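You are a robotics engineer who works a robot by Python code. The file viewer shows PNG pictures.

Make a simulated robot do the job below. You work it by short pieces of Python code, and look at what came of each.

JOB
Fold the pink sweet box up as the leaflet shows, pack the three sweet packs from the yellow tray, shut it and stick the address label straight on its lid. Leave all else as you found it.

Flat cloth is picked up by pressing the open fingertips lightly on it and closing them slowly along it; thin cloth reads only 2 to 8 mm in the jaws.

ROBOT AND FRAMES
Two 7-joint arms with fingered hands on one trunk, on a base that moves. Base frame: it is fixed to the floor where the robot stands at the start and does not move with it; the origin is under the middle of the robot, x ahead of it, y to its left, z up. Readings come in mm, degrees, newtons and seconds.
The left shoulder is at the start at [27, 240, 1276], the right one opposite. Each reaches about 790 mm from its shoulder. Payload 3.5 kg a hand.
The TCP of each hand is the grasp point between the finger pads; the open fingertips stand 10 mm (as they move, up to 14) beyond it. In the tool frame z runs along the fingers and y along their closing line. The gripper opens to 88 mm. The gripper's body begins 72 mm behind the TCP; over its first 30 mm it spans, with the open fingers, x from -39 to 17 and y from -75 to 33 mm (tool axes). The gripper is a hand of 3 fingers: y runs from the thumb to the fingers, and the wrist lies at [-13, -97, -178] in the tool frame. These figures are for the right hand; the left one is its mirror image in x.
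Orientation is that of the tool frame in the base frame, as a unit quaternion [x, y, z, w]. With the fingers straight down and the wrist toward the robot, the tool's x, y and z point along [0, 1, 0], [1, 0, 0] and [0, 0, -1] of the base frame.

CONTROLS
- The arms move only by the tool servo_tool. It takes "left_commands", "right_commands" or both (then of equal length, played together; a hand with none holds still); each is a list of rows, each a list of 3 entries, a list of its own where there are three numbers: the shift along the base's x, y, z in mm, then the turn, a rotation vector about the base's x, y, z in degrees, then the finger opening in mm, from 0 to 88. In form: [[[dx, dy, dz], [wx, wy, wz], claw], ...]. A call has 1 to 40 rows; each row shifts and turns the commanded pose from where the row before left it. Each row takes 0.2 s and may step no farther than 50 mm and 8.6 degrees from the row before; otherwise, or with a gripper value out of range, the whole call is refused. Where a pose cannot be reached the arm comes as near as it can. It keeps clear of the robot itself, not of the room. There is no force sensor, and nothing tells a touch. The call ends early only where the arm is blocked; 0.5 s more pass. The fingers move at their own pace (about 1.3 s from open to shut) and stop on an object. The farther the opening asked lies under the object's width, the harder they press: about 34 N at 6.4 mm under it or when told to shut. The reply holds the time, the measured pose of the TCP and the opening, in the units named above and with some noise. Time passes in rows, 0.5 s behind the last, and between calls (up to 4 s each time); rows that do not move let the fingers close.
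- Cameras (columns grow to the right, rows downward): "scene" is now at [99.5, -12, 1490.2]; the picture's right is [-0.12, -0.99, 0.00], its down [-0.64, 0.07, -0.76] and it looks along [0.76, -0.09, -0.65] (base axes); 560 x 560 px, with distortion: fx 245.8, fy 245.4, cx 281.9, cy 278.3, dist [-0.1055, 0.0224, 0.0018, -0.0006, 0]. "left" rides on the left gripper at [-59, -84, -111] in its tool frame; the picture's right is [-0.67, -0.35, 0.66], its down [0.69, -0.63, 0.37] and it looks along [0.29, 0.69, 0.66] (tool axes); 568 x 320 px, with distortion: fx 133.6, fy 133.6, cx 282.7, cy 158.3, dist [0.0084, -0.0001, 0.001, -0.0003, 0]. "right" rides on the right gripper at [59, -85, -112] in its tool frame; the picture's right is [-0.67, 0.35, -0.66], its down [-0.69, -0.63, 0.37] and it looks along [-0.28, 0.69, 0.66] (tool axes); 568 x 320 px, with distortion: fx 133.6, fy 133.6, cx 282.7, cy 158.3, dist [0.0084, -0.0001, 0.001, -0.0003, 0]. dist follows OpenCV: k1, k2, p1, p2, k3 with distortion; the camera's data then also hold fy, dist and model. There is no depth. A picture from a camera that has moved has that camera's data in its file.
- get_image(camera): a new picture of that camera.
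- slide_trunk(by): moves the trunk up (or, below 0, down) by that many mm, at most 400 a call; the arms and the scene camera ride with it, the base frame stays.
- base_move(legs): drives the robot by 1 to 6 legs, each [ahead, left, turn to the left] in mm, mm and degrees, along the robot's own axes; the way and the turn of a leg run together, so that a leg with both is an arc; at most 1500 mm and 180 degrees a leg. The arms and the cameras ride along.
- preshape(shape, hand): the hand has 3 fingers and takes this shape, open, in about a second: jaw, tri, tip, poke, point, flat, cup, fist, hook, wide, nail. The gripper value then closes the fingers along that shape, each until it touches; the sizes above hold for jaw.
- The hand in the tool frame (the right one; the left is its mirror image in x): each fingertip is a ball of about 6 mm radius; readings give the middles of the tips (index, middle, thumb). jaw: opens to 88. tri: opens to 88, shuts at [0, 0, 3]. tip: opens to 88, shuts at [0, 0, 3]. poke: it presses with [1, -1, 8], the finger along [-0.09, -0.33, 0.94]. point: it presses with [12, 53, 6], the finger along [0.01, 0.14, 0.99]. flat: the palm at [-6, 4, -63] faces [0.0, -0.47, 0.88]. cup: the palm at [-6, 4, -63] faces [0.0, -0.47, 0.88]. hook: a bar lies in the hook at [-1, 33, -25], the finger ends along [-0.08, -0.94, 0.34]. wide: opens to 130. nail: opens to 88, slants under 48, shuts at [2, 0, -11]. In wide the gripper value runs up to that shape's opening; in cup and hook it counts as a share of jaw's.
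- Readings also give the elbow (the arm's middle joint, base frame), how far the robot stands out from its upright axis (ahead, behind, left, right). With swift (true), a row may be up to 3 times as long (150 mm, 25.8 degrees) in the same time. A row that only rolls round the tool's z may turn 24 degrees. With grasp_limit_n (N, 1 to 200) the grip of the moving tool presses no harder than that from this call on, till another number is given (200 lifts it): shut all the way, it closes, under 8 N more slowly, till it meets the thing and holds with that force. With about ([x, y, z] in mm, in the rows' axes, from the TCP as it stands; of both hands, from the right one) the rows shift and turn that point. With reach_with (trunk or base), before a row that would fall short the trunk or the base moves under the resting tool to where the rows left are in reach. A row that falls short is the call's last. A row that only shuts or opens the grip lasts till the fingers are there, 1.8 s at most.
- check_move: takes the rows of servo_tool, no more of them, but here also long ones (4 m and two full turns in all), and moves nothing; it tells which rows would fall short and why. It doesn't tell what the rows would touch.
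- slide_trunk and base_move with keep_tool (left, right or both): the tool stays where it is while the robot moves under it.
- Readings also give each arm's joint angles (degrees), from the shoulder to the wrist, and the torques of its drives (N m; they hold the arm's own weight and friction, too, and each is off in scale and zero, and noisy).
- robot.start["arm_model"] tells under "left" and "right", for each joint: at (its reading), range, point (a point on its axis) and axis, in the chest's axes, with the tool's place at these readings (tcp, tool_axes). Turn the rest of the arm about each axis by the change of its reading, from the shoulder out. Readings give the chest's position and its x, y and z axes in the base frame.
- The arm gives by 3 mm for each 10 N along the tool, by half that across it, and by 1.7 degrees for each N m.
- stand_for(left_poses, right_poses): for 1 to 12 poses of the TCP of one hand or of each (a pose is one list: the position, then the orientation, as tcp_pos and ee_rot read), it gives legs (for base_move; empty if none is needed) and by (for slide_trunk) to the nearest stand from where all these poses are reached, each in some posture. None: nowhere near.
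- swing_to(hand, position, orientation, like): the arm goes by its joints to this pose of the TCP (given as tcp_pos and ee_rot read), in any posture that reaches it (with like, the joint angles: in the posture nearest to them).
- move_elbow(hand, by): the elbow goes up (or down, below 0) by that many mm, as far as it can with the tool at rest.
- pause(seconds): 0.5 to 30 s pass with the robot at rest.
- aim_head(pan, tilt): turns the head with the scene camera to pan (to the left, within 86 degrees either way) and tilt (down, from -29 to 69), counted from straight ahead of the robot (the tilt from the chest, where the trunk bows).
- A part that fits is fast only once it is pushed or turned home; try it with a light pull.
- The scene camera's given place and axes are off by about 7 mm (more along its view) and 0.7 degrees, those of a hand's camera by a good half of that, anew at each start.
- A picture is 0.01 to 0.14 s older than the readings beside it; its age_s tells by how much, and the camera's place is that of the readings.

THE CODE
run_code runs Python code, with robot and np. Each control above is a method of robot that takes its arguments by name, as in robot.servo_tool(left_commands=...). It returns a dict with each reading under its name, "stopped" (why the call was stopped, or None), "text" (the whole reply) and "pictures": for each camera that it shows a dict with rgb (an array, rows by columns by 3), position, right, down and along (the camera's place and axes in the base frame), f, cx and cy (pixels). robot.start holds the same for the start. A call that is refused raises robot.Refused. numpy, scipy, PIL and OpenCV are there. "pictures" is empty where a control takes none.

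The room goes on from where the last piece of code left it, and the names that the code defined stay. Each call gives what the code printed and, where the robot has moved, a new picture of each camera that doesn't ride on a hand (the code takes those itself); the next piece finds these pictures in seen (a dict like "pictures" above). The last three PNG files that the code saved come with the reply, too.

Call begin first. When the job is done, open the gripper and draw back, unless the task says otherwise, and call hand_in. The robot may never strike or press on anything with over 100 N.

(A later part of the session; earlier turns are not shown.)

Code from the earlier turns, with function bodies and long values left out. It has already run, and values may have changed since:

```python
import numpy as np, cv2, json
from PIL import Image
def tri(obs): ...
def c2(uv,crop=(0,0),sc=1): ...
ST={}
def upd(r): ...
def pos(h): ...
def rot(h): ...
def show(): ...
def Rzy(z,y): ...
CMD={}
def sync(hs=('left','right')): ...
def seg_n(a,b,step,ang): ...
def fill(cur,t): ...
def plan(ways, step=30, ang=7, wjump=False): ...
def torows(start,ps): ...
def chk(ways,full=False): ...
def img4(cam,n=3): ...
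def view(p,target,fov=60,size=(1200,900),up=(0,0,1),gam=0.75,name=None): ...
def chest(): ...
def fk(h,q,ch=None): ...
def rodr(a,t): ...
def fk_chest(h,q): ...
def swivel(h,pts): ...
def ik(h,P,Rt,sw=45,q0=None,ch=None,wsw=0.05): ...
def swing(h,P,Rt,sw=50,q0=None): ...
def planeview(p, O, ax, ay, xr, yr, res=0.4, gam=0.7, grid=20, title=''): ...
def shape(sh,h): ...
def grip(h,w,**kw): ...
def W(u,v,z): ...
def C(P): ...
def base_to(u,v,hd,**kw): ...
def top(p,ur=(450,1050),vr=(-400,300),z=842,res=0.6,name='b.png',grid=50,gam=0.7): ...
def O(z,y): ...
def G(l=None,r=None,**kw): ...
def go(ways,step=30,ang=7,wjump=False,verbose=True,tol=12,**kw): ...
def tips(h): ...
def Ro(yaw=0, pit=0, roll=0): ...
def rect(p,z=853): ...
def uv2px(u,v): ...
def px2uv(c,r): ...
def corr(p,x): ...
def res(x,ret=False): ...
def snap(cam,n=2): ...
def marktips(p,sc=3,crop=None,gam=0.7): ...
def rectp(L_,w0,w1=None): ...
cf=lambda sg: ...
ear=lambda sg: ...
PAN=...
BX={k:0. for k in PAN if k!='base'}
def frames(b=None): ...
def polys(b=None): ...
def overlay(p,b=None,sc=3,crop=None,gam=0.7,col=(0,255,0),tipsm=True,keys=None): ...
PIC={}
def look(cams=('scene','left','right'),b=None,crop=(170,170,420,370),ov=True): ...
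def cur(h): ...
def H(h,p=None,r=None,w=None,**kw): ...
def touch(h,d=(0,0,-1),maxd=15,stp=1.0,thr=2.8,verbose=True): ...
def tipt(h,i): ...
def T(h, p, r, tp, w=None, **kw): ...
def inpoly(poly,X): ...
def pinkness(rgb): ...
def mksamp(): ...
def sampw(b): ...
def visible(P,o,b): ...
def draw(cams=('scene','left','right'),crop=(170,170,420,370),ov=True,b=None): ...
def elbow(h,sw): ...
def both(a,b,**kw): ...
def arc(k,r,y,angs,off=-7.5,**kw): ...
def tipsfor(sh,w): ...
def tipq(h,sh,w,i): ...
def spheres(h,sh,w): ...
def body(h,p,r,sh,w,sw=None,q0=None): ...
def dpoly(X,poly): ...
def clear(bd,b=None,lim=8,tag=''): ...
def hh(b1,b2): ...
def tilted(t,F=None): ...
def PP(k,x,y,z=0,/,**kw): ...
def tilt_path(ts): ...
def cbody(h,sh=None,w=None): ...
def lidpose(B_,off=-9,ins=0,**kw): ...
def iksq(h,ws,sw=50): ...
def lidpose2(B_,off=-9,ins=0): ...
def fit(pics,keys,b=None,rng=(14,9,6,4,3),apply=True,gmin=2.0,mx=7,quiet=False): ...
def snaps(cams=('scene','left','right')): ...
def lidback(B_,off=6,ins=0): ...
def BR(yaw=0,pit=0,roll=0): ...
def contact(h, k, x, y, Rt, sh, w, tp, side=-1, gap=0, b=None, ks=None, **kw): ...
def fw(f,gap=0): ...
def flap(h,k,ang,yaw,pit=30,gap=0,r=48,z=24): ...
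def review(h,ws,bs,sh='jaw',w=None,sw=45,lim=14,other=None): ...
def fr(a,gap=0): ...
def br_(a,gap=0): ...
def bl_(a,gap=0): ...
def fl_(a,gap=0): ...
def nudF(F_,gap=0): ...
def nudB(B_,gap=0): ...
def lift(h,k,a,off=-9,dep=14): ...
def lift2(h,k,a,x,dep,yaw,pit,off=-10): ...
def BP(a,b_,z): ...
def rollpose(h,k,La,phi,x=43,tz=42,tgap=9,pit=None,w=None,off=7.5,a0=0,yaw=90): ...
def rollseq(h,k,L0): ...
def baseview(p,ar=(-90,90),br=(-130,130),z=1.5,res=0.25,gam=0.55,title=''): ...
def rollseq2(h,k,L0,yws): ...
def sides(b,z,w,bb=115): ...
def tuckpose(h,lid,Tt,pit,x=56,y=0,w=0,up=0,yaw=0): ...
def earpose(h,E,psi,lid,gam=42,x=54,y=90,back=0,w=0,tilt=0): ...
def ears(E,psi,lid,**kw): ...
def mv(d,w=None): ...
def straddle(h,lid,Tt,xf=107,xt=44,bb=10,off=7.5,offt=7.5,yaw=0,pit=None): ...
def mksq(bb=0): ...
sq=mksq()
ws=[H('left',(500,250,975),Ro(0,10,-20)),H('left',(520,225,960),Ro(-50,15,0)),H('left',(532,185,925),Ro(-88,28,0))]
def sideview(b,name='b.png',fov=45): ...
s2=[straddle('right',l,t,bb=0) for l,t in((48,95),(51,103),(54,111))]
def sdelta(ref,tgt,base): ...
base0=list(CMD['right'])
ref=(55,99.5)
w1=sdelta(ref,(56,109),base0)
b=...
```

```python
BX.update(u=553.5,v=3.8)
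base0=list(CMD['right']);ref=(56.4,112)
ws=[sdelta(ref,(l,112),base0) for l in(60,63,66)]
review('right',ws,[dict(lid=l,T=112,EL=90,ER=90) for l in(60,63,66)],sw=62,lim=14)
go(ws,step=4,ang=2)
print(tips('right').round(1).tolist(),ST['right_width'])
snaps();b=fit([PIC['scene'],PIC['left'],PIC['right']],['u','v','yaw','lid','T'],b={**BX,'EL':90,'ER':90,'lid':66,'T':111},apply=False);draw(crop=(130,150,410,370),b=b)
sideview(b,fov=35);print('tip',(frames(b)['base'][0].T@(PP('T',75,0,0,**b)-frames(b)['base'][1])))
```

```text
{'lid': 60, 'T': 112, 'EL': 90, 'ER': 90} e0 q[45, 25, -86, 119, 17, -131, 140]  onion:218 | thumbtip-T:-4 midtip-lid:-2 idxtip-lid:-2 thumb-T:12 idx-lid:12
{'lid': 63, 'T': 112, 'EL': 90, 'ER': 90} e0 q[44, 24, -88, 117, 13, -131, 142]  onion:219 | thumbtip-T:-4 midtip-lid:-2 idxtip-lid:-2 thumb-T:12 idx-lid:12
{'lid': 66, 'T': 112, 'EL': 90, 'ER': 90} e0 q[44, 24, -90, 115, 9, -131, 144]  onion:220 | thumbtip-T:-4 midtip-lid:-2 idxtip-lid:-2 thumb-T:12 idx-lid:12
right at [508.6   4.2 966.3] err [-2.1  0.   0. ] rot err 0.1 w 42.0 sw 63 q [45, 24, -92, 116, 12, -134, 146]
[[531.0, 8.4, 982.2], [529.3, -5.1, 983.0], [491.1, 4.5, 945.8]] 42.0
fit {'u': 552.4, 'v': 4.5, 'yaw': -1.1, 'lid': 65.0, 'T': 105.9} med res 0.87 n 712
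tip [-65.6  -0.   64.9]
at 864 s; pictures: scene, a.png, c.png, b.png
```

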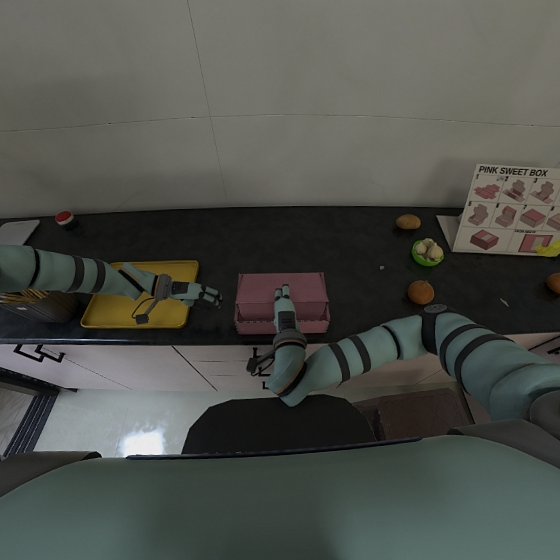

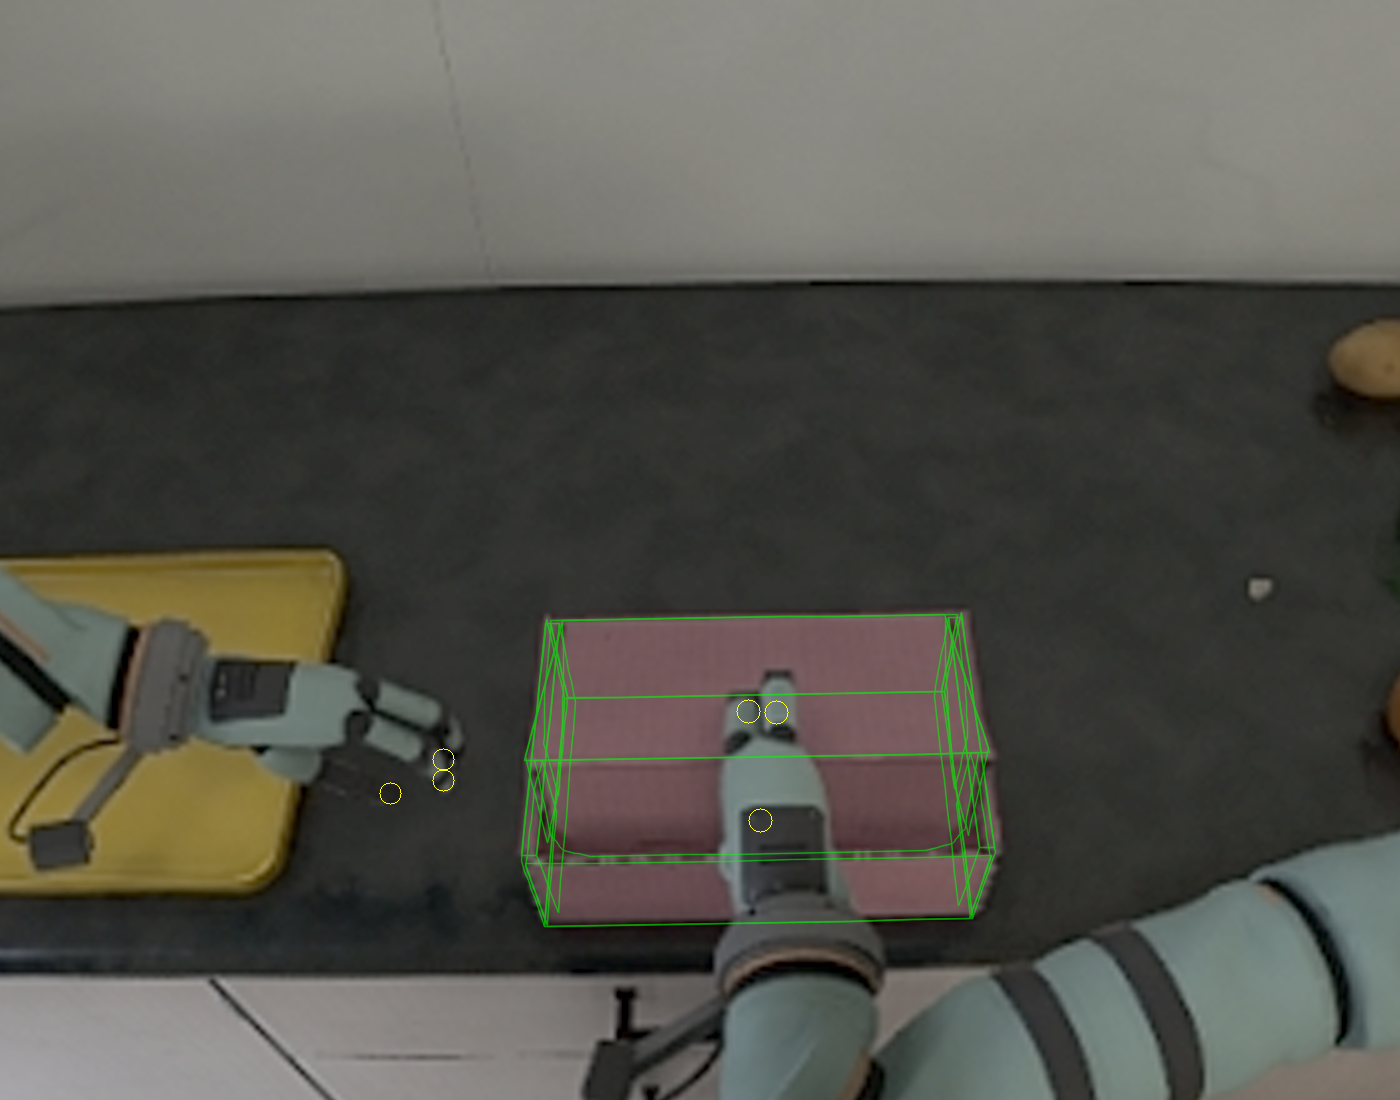

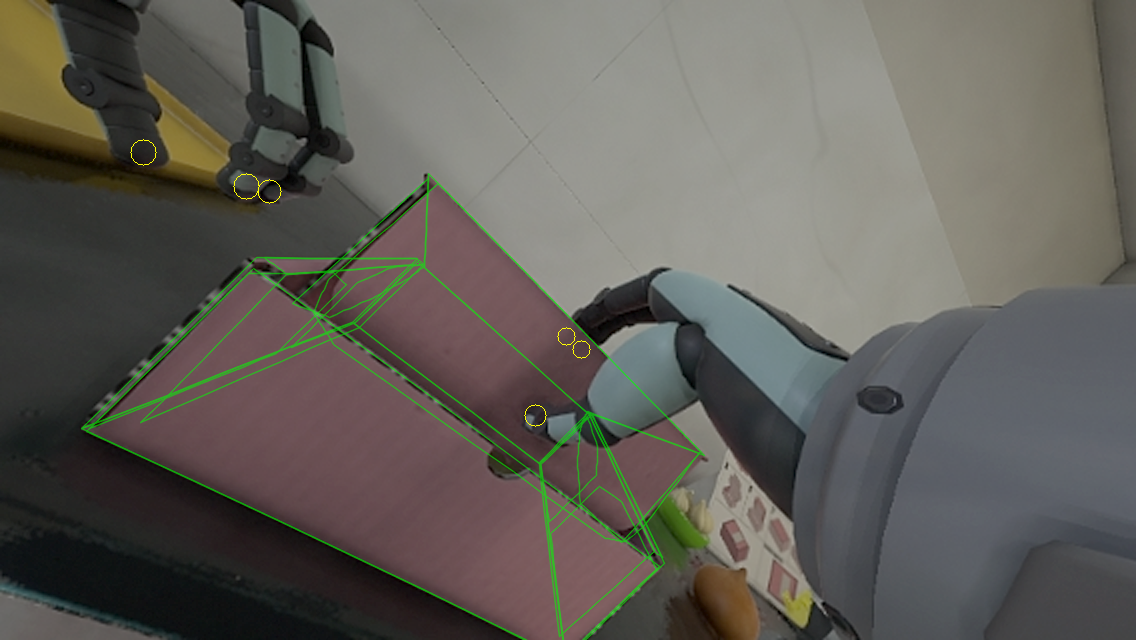

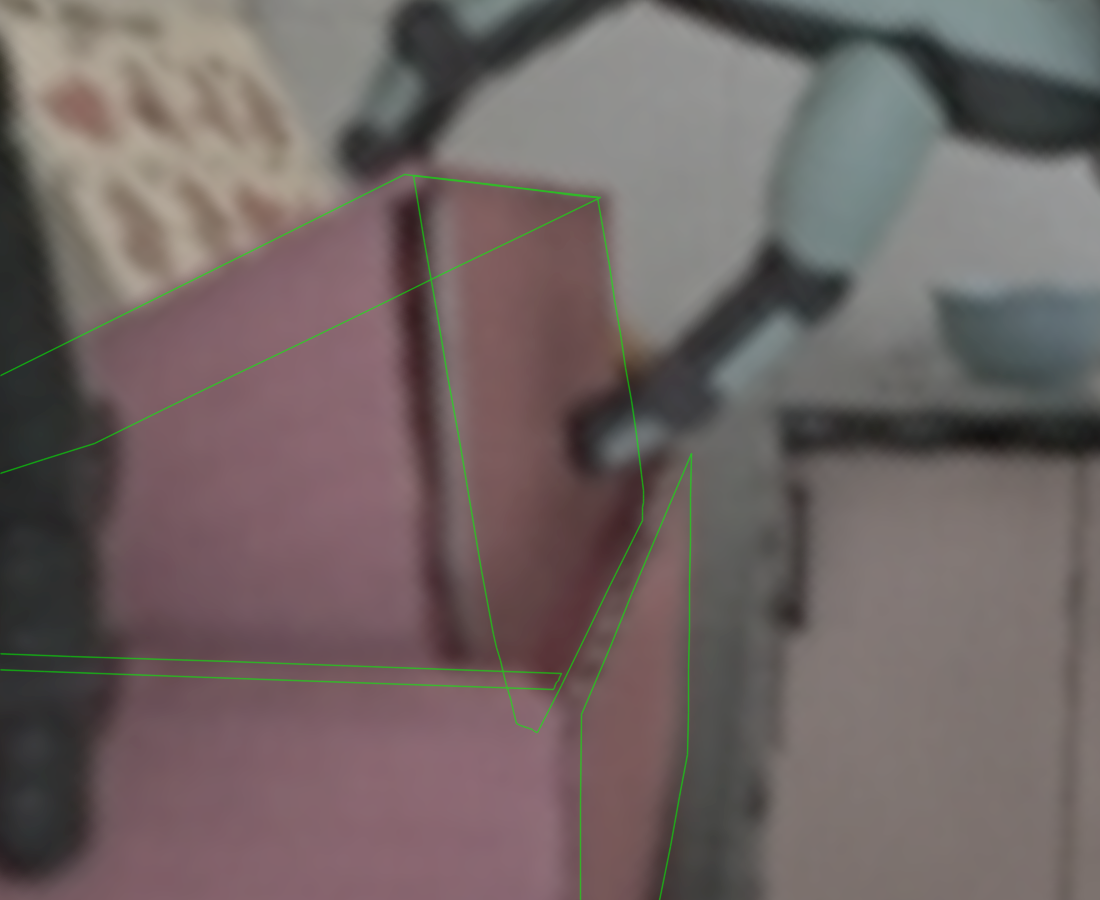

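```python
import inspect
show()
print(BX); print(PAN)
```

```text
left [553.2 103.8 925. ] y [-0.1, -0.88, 0.47] z [-0.05, -0.47, -0.88] w 20.2 jaw q [77.2, 56.9, -122.3, 87.2, 13.4, 52.1, 22.2] elb [457.1, 380.8, 1272.6]
right [503.6 -71.  966.3] y [0.72, -0.12, 0.68] z [0.67, -0.11, -0.73] w 42.0 jaw q [45.2, 23.5, -91.6, 115.6, 11.7, -133.9, 146.5] elb [329.2, -339.9, 1072.6]
t 863.7 base [123.7, -2.0, -7.3] chest [108.4, 1.2, 1276.3]
{'F': 89.933869330162, 'B': 89.5, 'FL': 90, 'FR': 90, 'BL': 90, 'BR': 90, 'L': 90, 'R': 90, 'L1': 90, 'R1': 90, 'L2': 90, 'R2': 90, 'lid': 23.25684361348607, 'T': 61.677669971749424, 'EL': 85, 'ER': 85, 'u': 553.5, 'v': 3.8, 'yaw': -1.2, 'z': 853.5, 'pitch': 0, 'roll': 0.0}
{'base': (None, None, None, [(-75, -117), (75, -117), (75, 117), (-75, 117)]), 'F': ('base', (-75, 0), 180, [(0, -115.5), (76.5, -115.5), (76.5, 115.5), (0, 115.5)]), 'B': ('base', (75, 0), 0, [(0, -115.3), (77.5, -115.3), (77.5, 115.3), (0, 115.3)]), 'FL': ('F', (0, -115.5), -90, [(0, 1.5), (70, 2), (70, 59), (46, 71), (0, 74)]), 'FR': ('F', (0, 115.5), 90, [(0, -1.5), (70, -2), (70, -59), (46, -71), (0, -74)]), 'BL': ('B', (0, 115.3), 90, [(0, -1.5), (70, -2), (70, -59), (46, -71), (0, -74)]), 'BR': ('B', (0, -115.3), -90, [(0, 1.5), (70, 2), (70, 59), (46, 71), (0, 74)]), 'L': ('base', (0, 117), 90, [(0, -75), (79.7, -75), (79.7, 75), (0, 75)]), 'R': ('base', (0, -117), -90, [(0, -75), (79.7, -75), (79.7, 75), (0, 75)]), 'L1': ('L', (79.7, 0), 0, [(0, -72), (7.5, -72), (7.5, 72), (0, 72)]), 'R1': ('R', (79.7, 0), 0, [(0, -72), (7.5, -72), (7.5, 72), (0, 72)]), 'L2': ('L1', (7.5, 0), 0, [(0, -72), (76, -69), (76, 69), (0, 72)]), 'R2': ('R1', (7.5, 0), 0, [(0, -72), (76, -69), (76, 69), (0, 72)]), 'lid': ('B', (77.5, 0), 0, [(0, -108), (142.6, -108), (142.6, 108), (0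, 108)]), 'T': ('lid', (142.6, 0), 0, [(0, -103), (57, -103), (70, -98), (75, -85), (75, 85), (70, 98), (57, 103), (0, 103)]), 'EL': ('lid', (0, 108), 90, [(0, -4), (12, -6), (24, -13), (47, -34), (70, -63), (70, -113), (0, -139)]), 'ER': ('lid', (0, -108), -90, [(0, 4), (12, 6), (24, 13), (47, 34), (70, 63), (70, 113), (0, 139)])}
at 864 s; pictures: none, as the robot has not moved
```

```python
BX.update(lid=65.5,T=112,EL=90,ER=90)
snaps(); draw(crop=(130,150,410,370)); sideview(BX)
print(tips('right'))
```

```text
[[531.    8.4 982.2]
 [529.3  -5.1 983. ]
 [491.1   4.5 945.8]]
at 864 s; pictures: a.png, c.png, b.png
```

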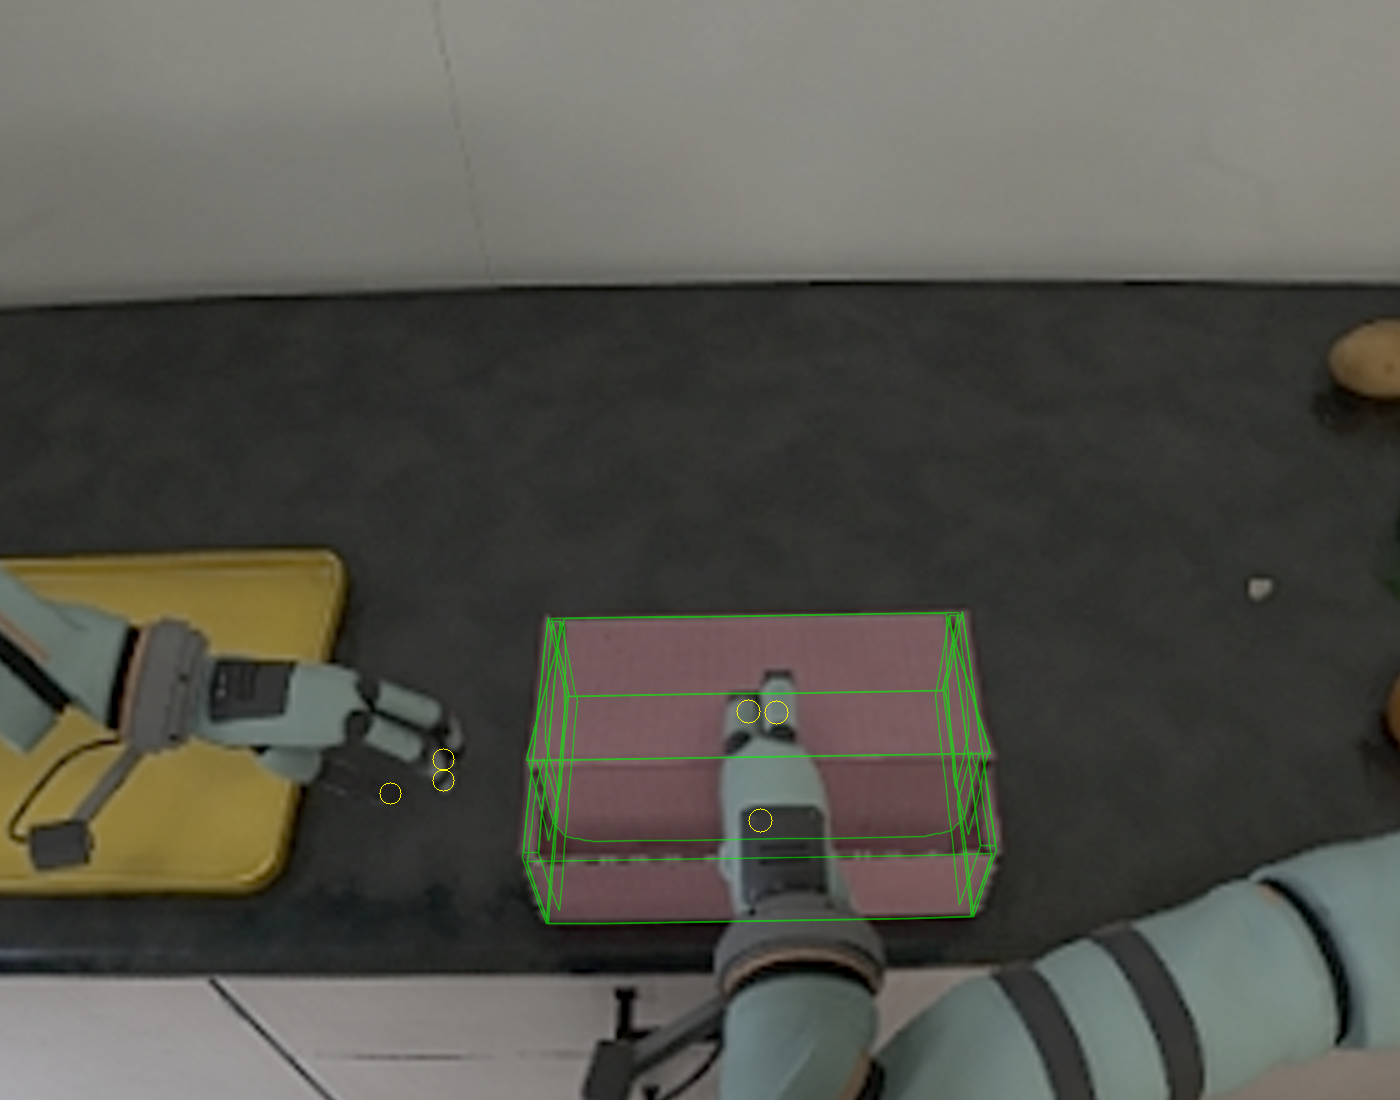

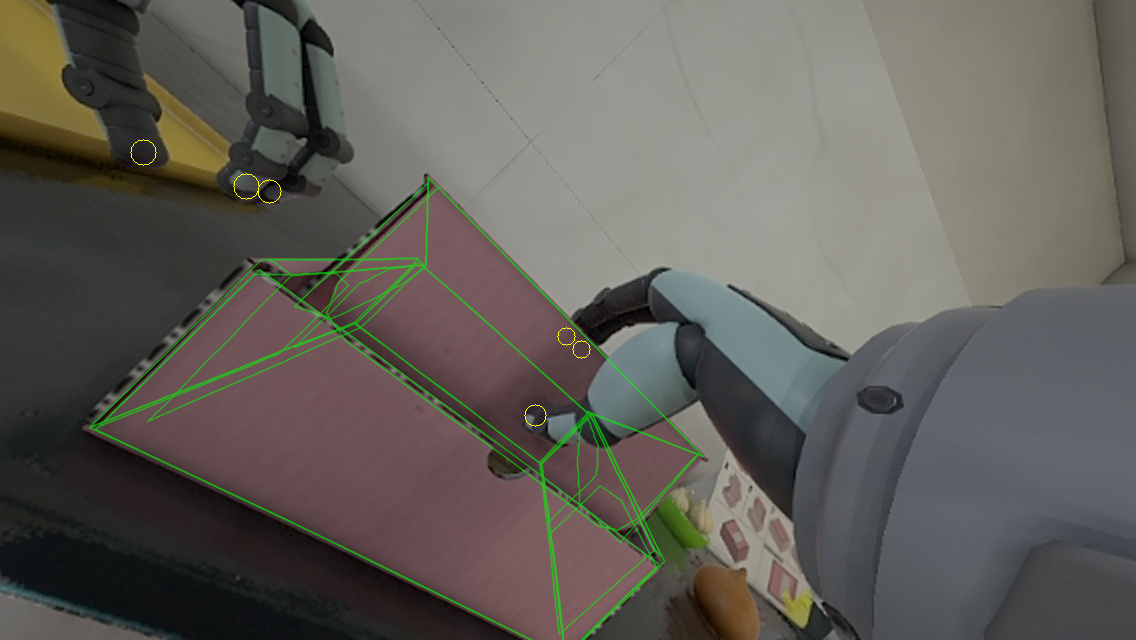

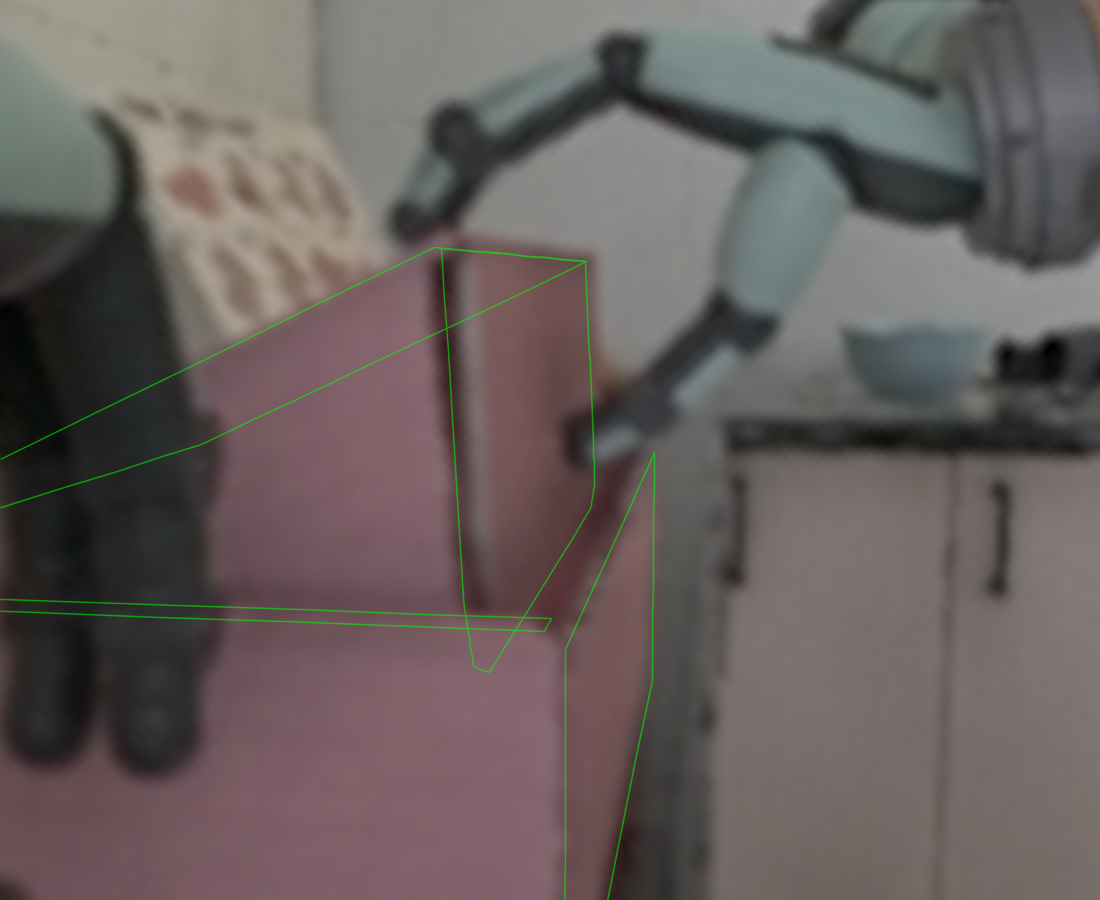

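```python
tp=tipq('right','jaw',42,(0,1))
f0=cur('right')+C(CMD['right'][1].apply(tp)); print(f0)
l0=PP('lid',112,0,-5.5,lid=65.5)
def lidpose(th,pit,dz=0):
    p=f0+PP('lid',112,0,-5.5,lid=th)-l0+[0,0,dz]
    return T('right',p,BR(0,pit),tp,42)
ws=[lidpose(67,35),lidpose(70,27),lidpose(74,20)]
chk(ws+[lidpose(78,12),lidpose(90,5)])
go(ws,step=4,ang=2)
print(tips('right'))
BX.update(lid=74,T=95)
snaps(); draw(crop=(130,150,410,370)); sideview(BX)
```

```text
[532.3   1.8 982.7]
every row is in reach
right fingertips at the last pose, as now bent (base frame): [[514.0, -67.0, 935.0], [511.0, -81.0, 936.0], [460.0, -63.0, 931.0]]
right at [497.2   4.9 961.2] err [-2.1  0.3  0.4] rot err 0.1 w 42.2 sw 57 q [43, 24, -77, 122, 34, -131, 136]
[[524.2   9.3 966.8]
 [524.9  -5.3 967.7]
 [473.1   5.4 949.1]]
at 866 s; pictures: scene, a.png, c.png, b.png
```

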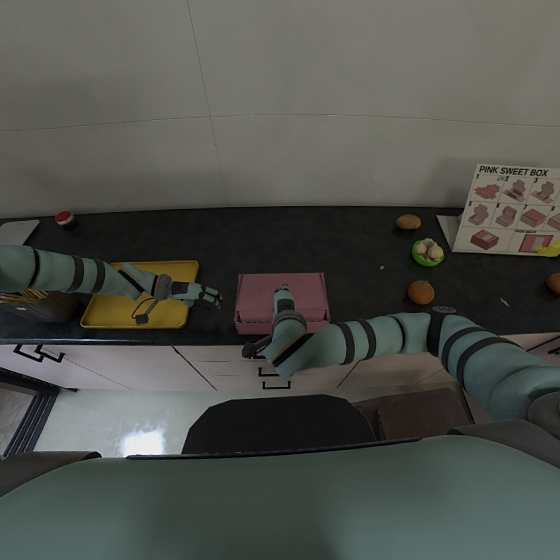

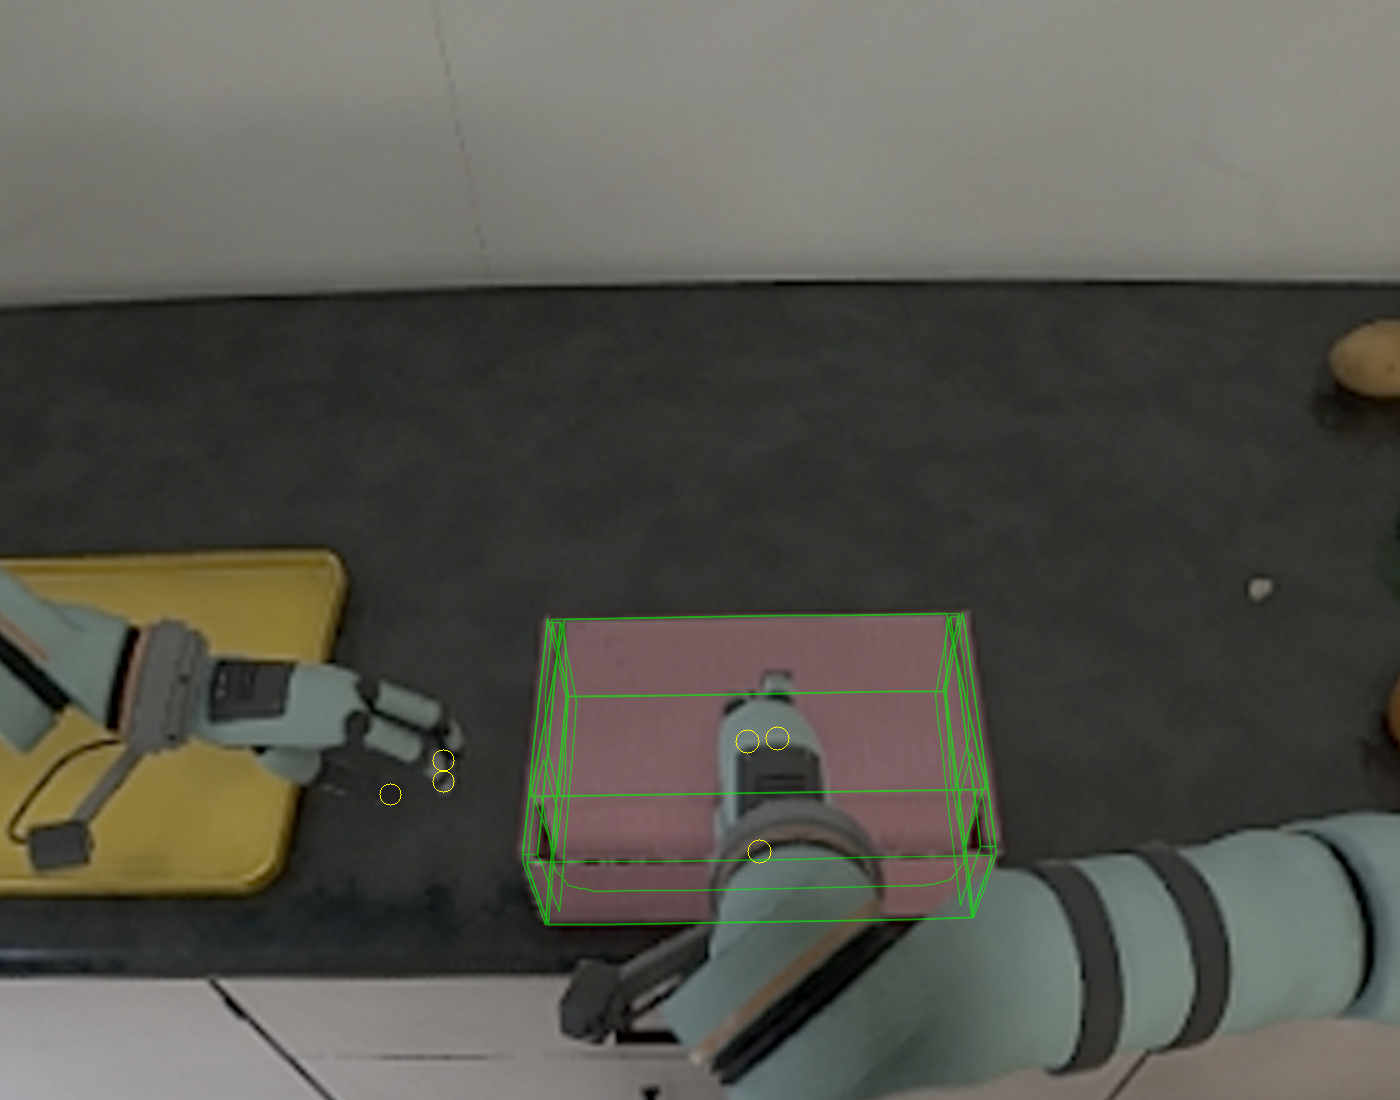

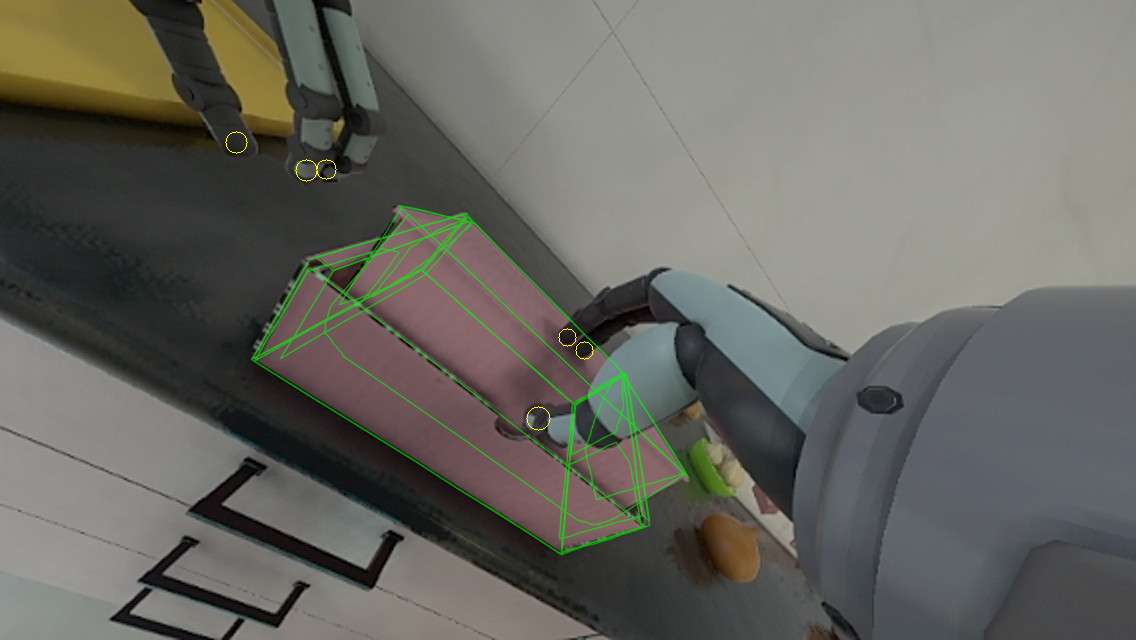

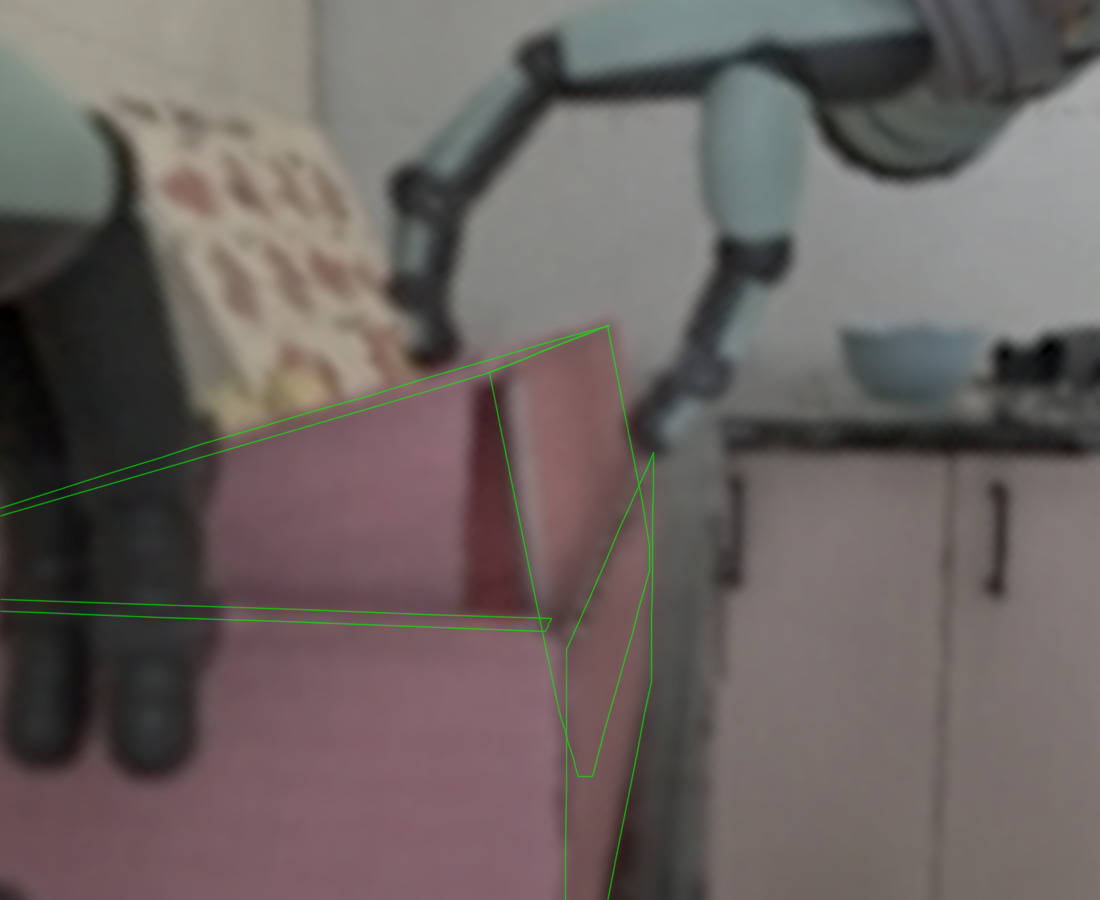

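```python
for th,pt in[(78,14),(82,9),(86,5)]:
    go(lidpose(th,pt),step=3,ang=2)
    print(tips('right').round(1).tolist())
BX.update(lid=86,T=93)
snaps(); draw(crop=(130,150,410,370)); sideview(BX);
```

```text
right at [496.1   4.2 957. ] err [-0.4 -0.4  0.9] rot err 0.2 w 40.6 sw 57 q [43, 25, -74, 122, 41, -130, 134]
[[522.4, 8.6, 960.1], [522.3, -5.0, 960.6], [470.9, 4.7, 947.4]]
right at [493.2   5.  951.5] err [-1.3  0.3  0.7] rot err 0.5 w 40.8 sw 56 q [43, 24, -72, 120, 46, -129, 132]
[[520.9, 9.6, 952.7], [519.5, -4.3, 953.0], [467.3, 5.4, 944.1]]
right at [491.    5.2 945.3] err [-2.1  0.6  0.3] rot err 0.4 w 41.5 sw 56 q [43, 24, -70, 120, 49, -127, 130]
[[518.7, 9.9, 944.6], [518.0, -5.6, 945.2], [464.6, 5.7, 939.7]]
at 869 s; pictures: scene, a.png, c.png, b.png
```

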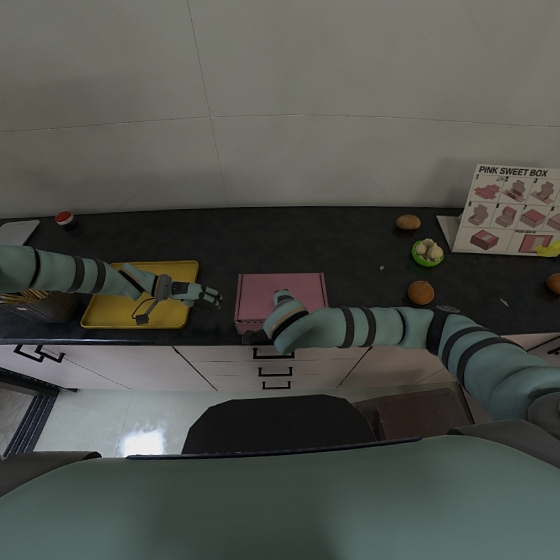

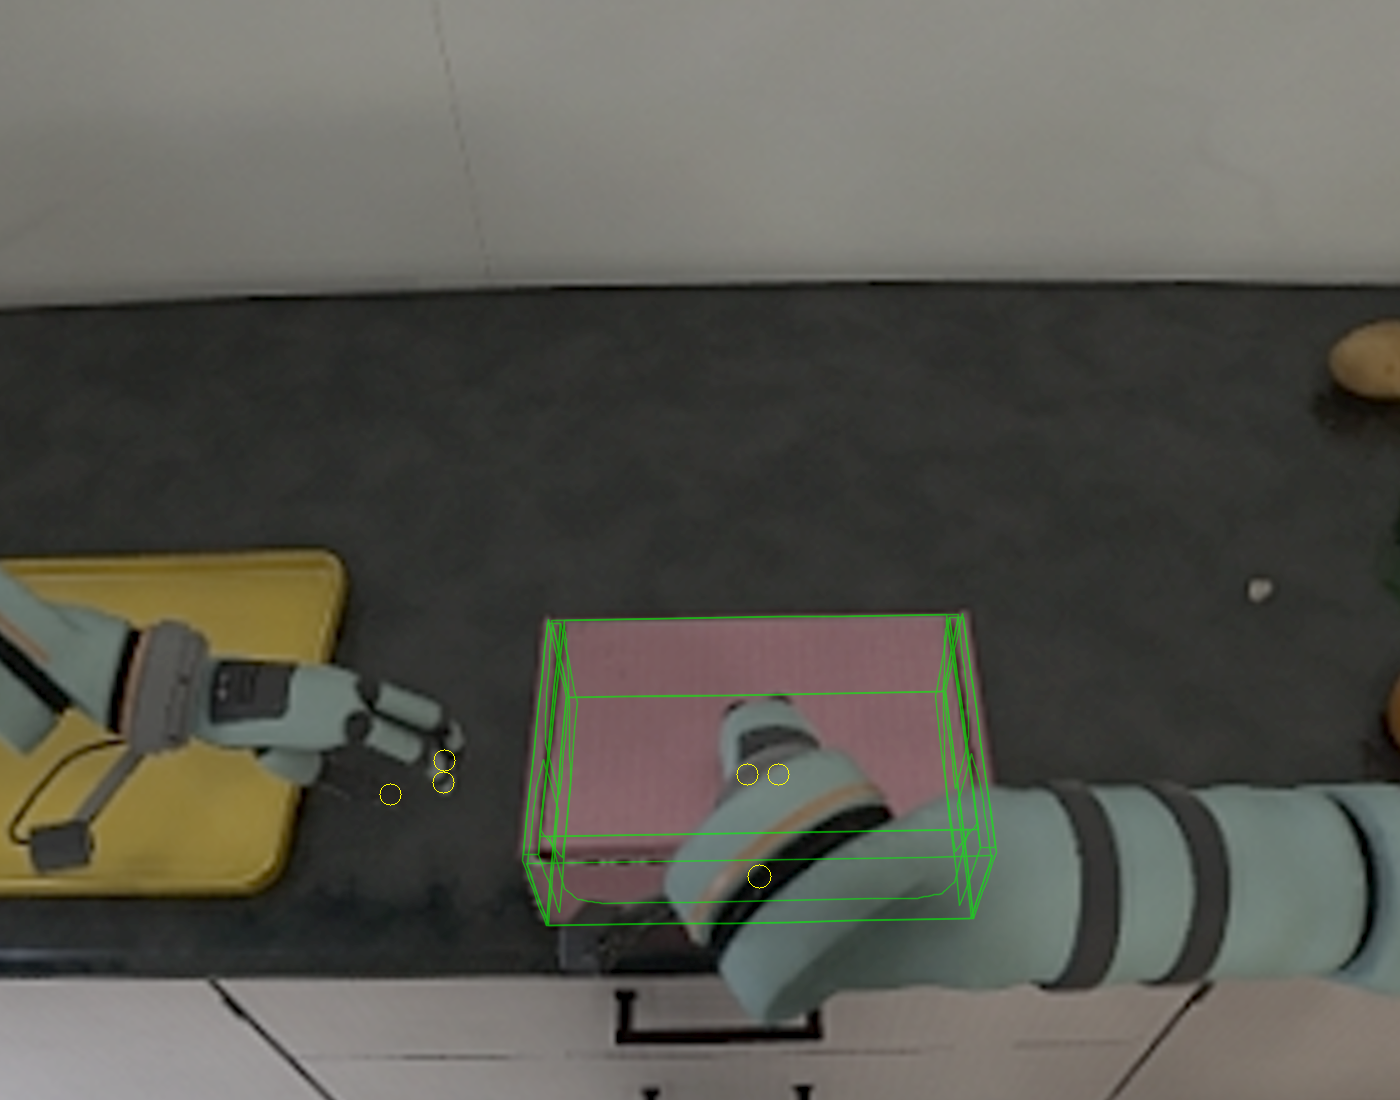

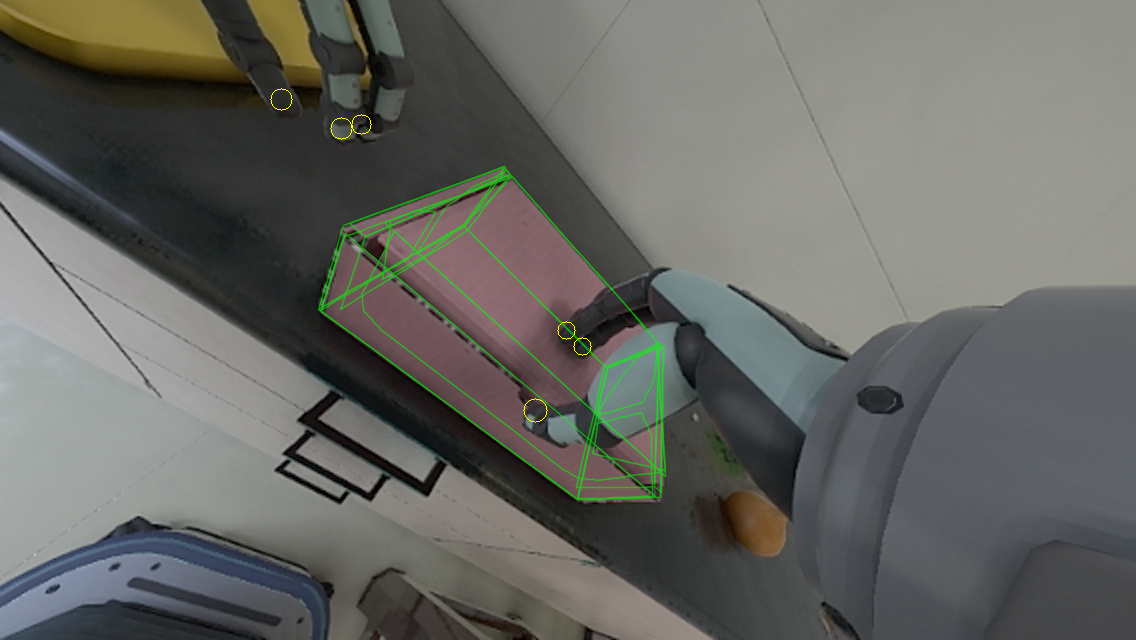

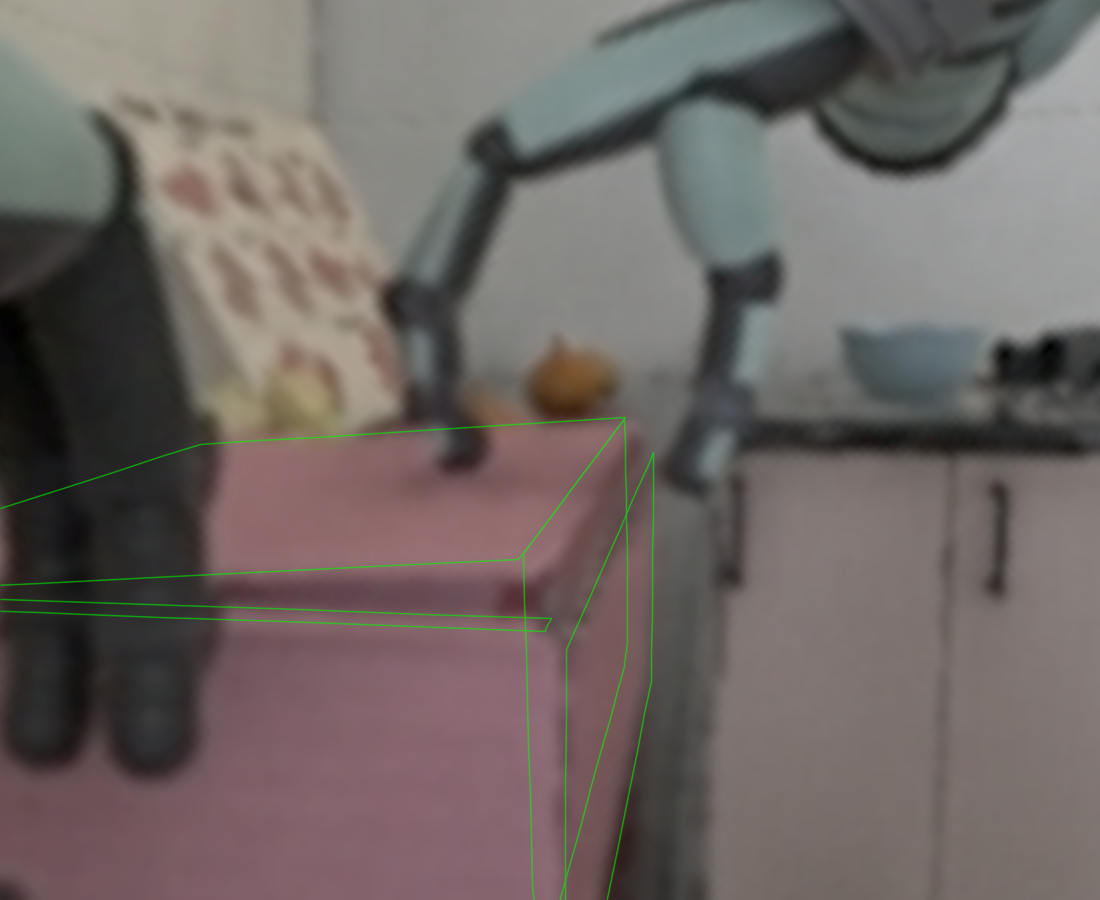

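```python
go(lidpose(88,5),step=2,ang=2)
touch('right',maxd=12,stp=1,thr=3.2)
BX.update(lid=90,T=90)
snaps(); draw(crop=(130,150,410,370)); sideview(BX);
```

```text
right at [491.8   4.3 940.8] err [-1.  -0.3 -0.3] rot err 0.4 w 40.8 sw 57 q [44, 25, -71, 119, 49, -126, 131]
right touch [(-0.8, 933.7, 9.1), (0.1, 933.6, 9.7), (0.2, 932.7, 9.2), (-0.2, 931.3, 9.0), (0.2, 930.7, 9.3), (1.1, 930.6, 9.4), (1.9, 930.3, 8.2), (2.8, 930.2, 7.8), (2.1, 928.4, 7.0), (2.7, 927.9, 6.6), (4.5, 928.7, 6.2)] 
 tips [[518.6, 11.8, 934.3], [517.7, -2.7, 934.1], [465.3, 7.3, 928.7]] cmd [492.7   4.6 930.1]
at 875 s; pictures: scene, a.png, c.png, b.png
```

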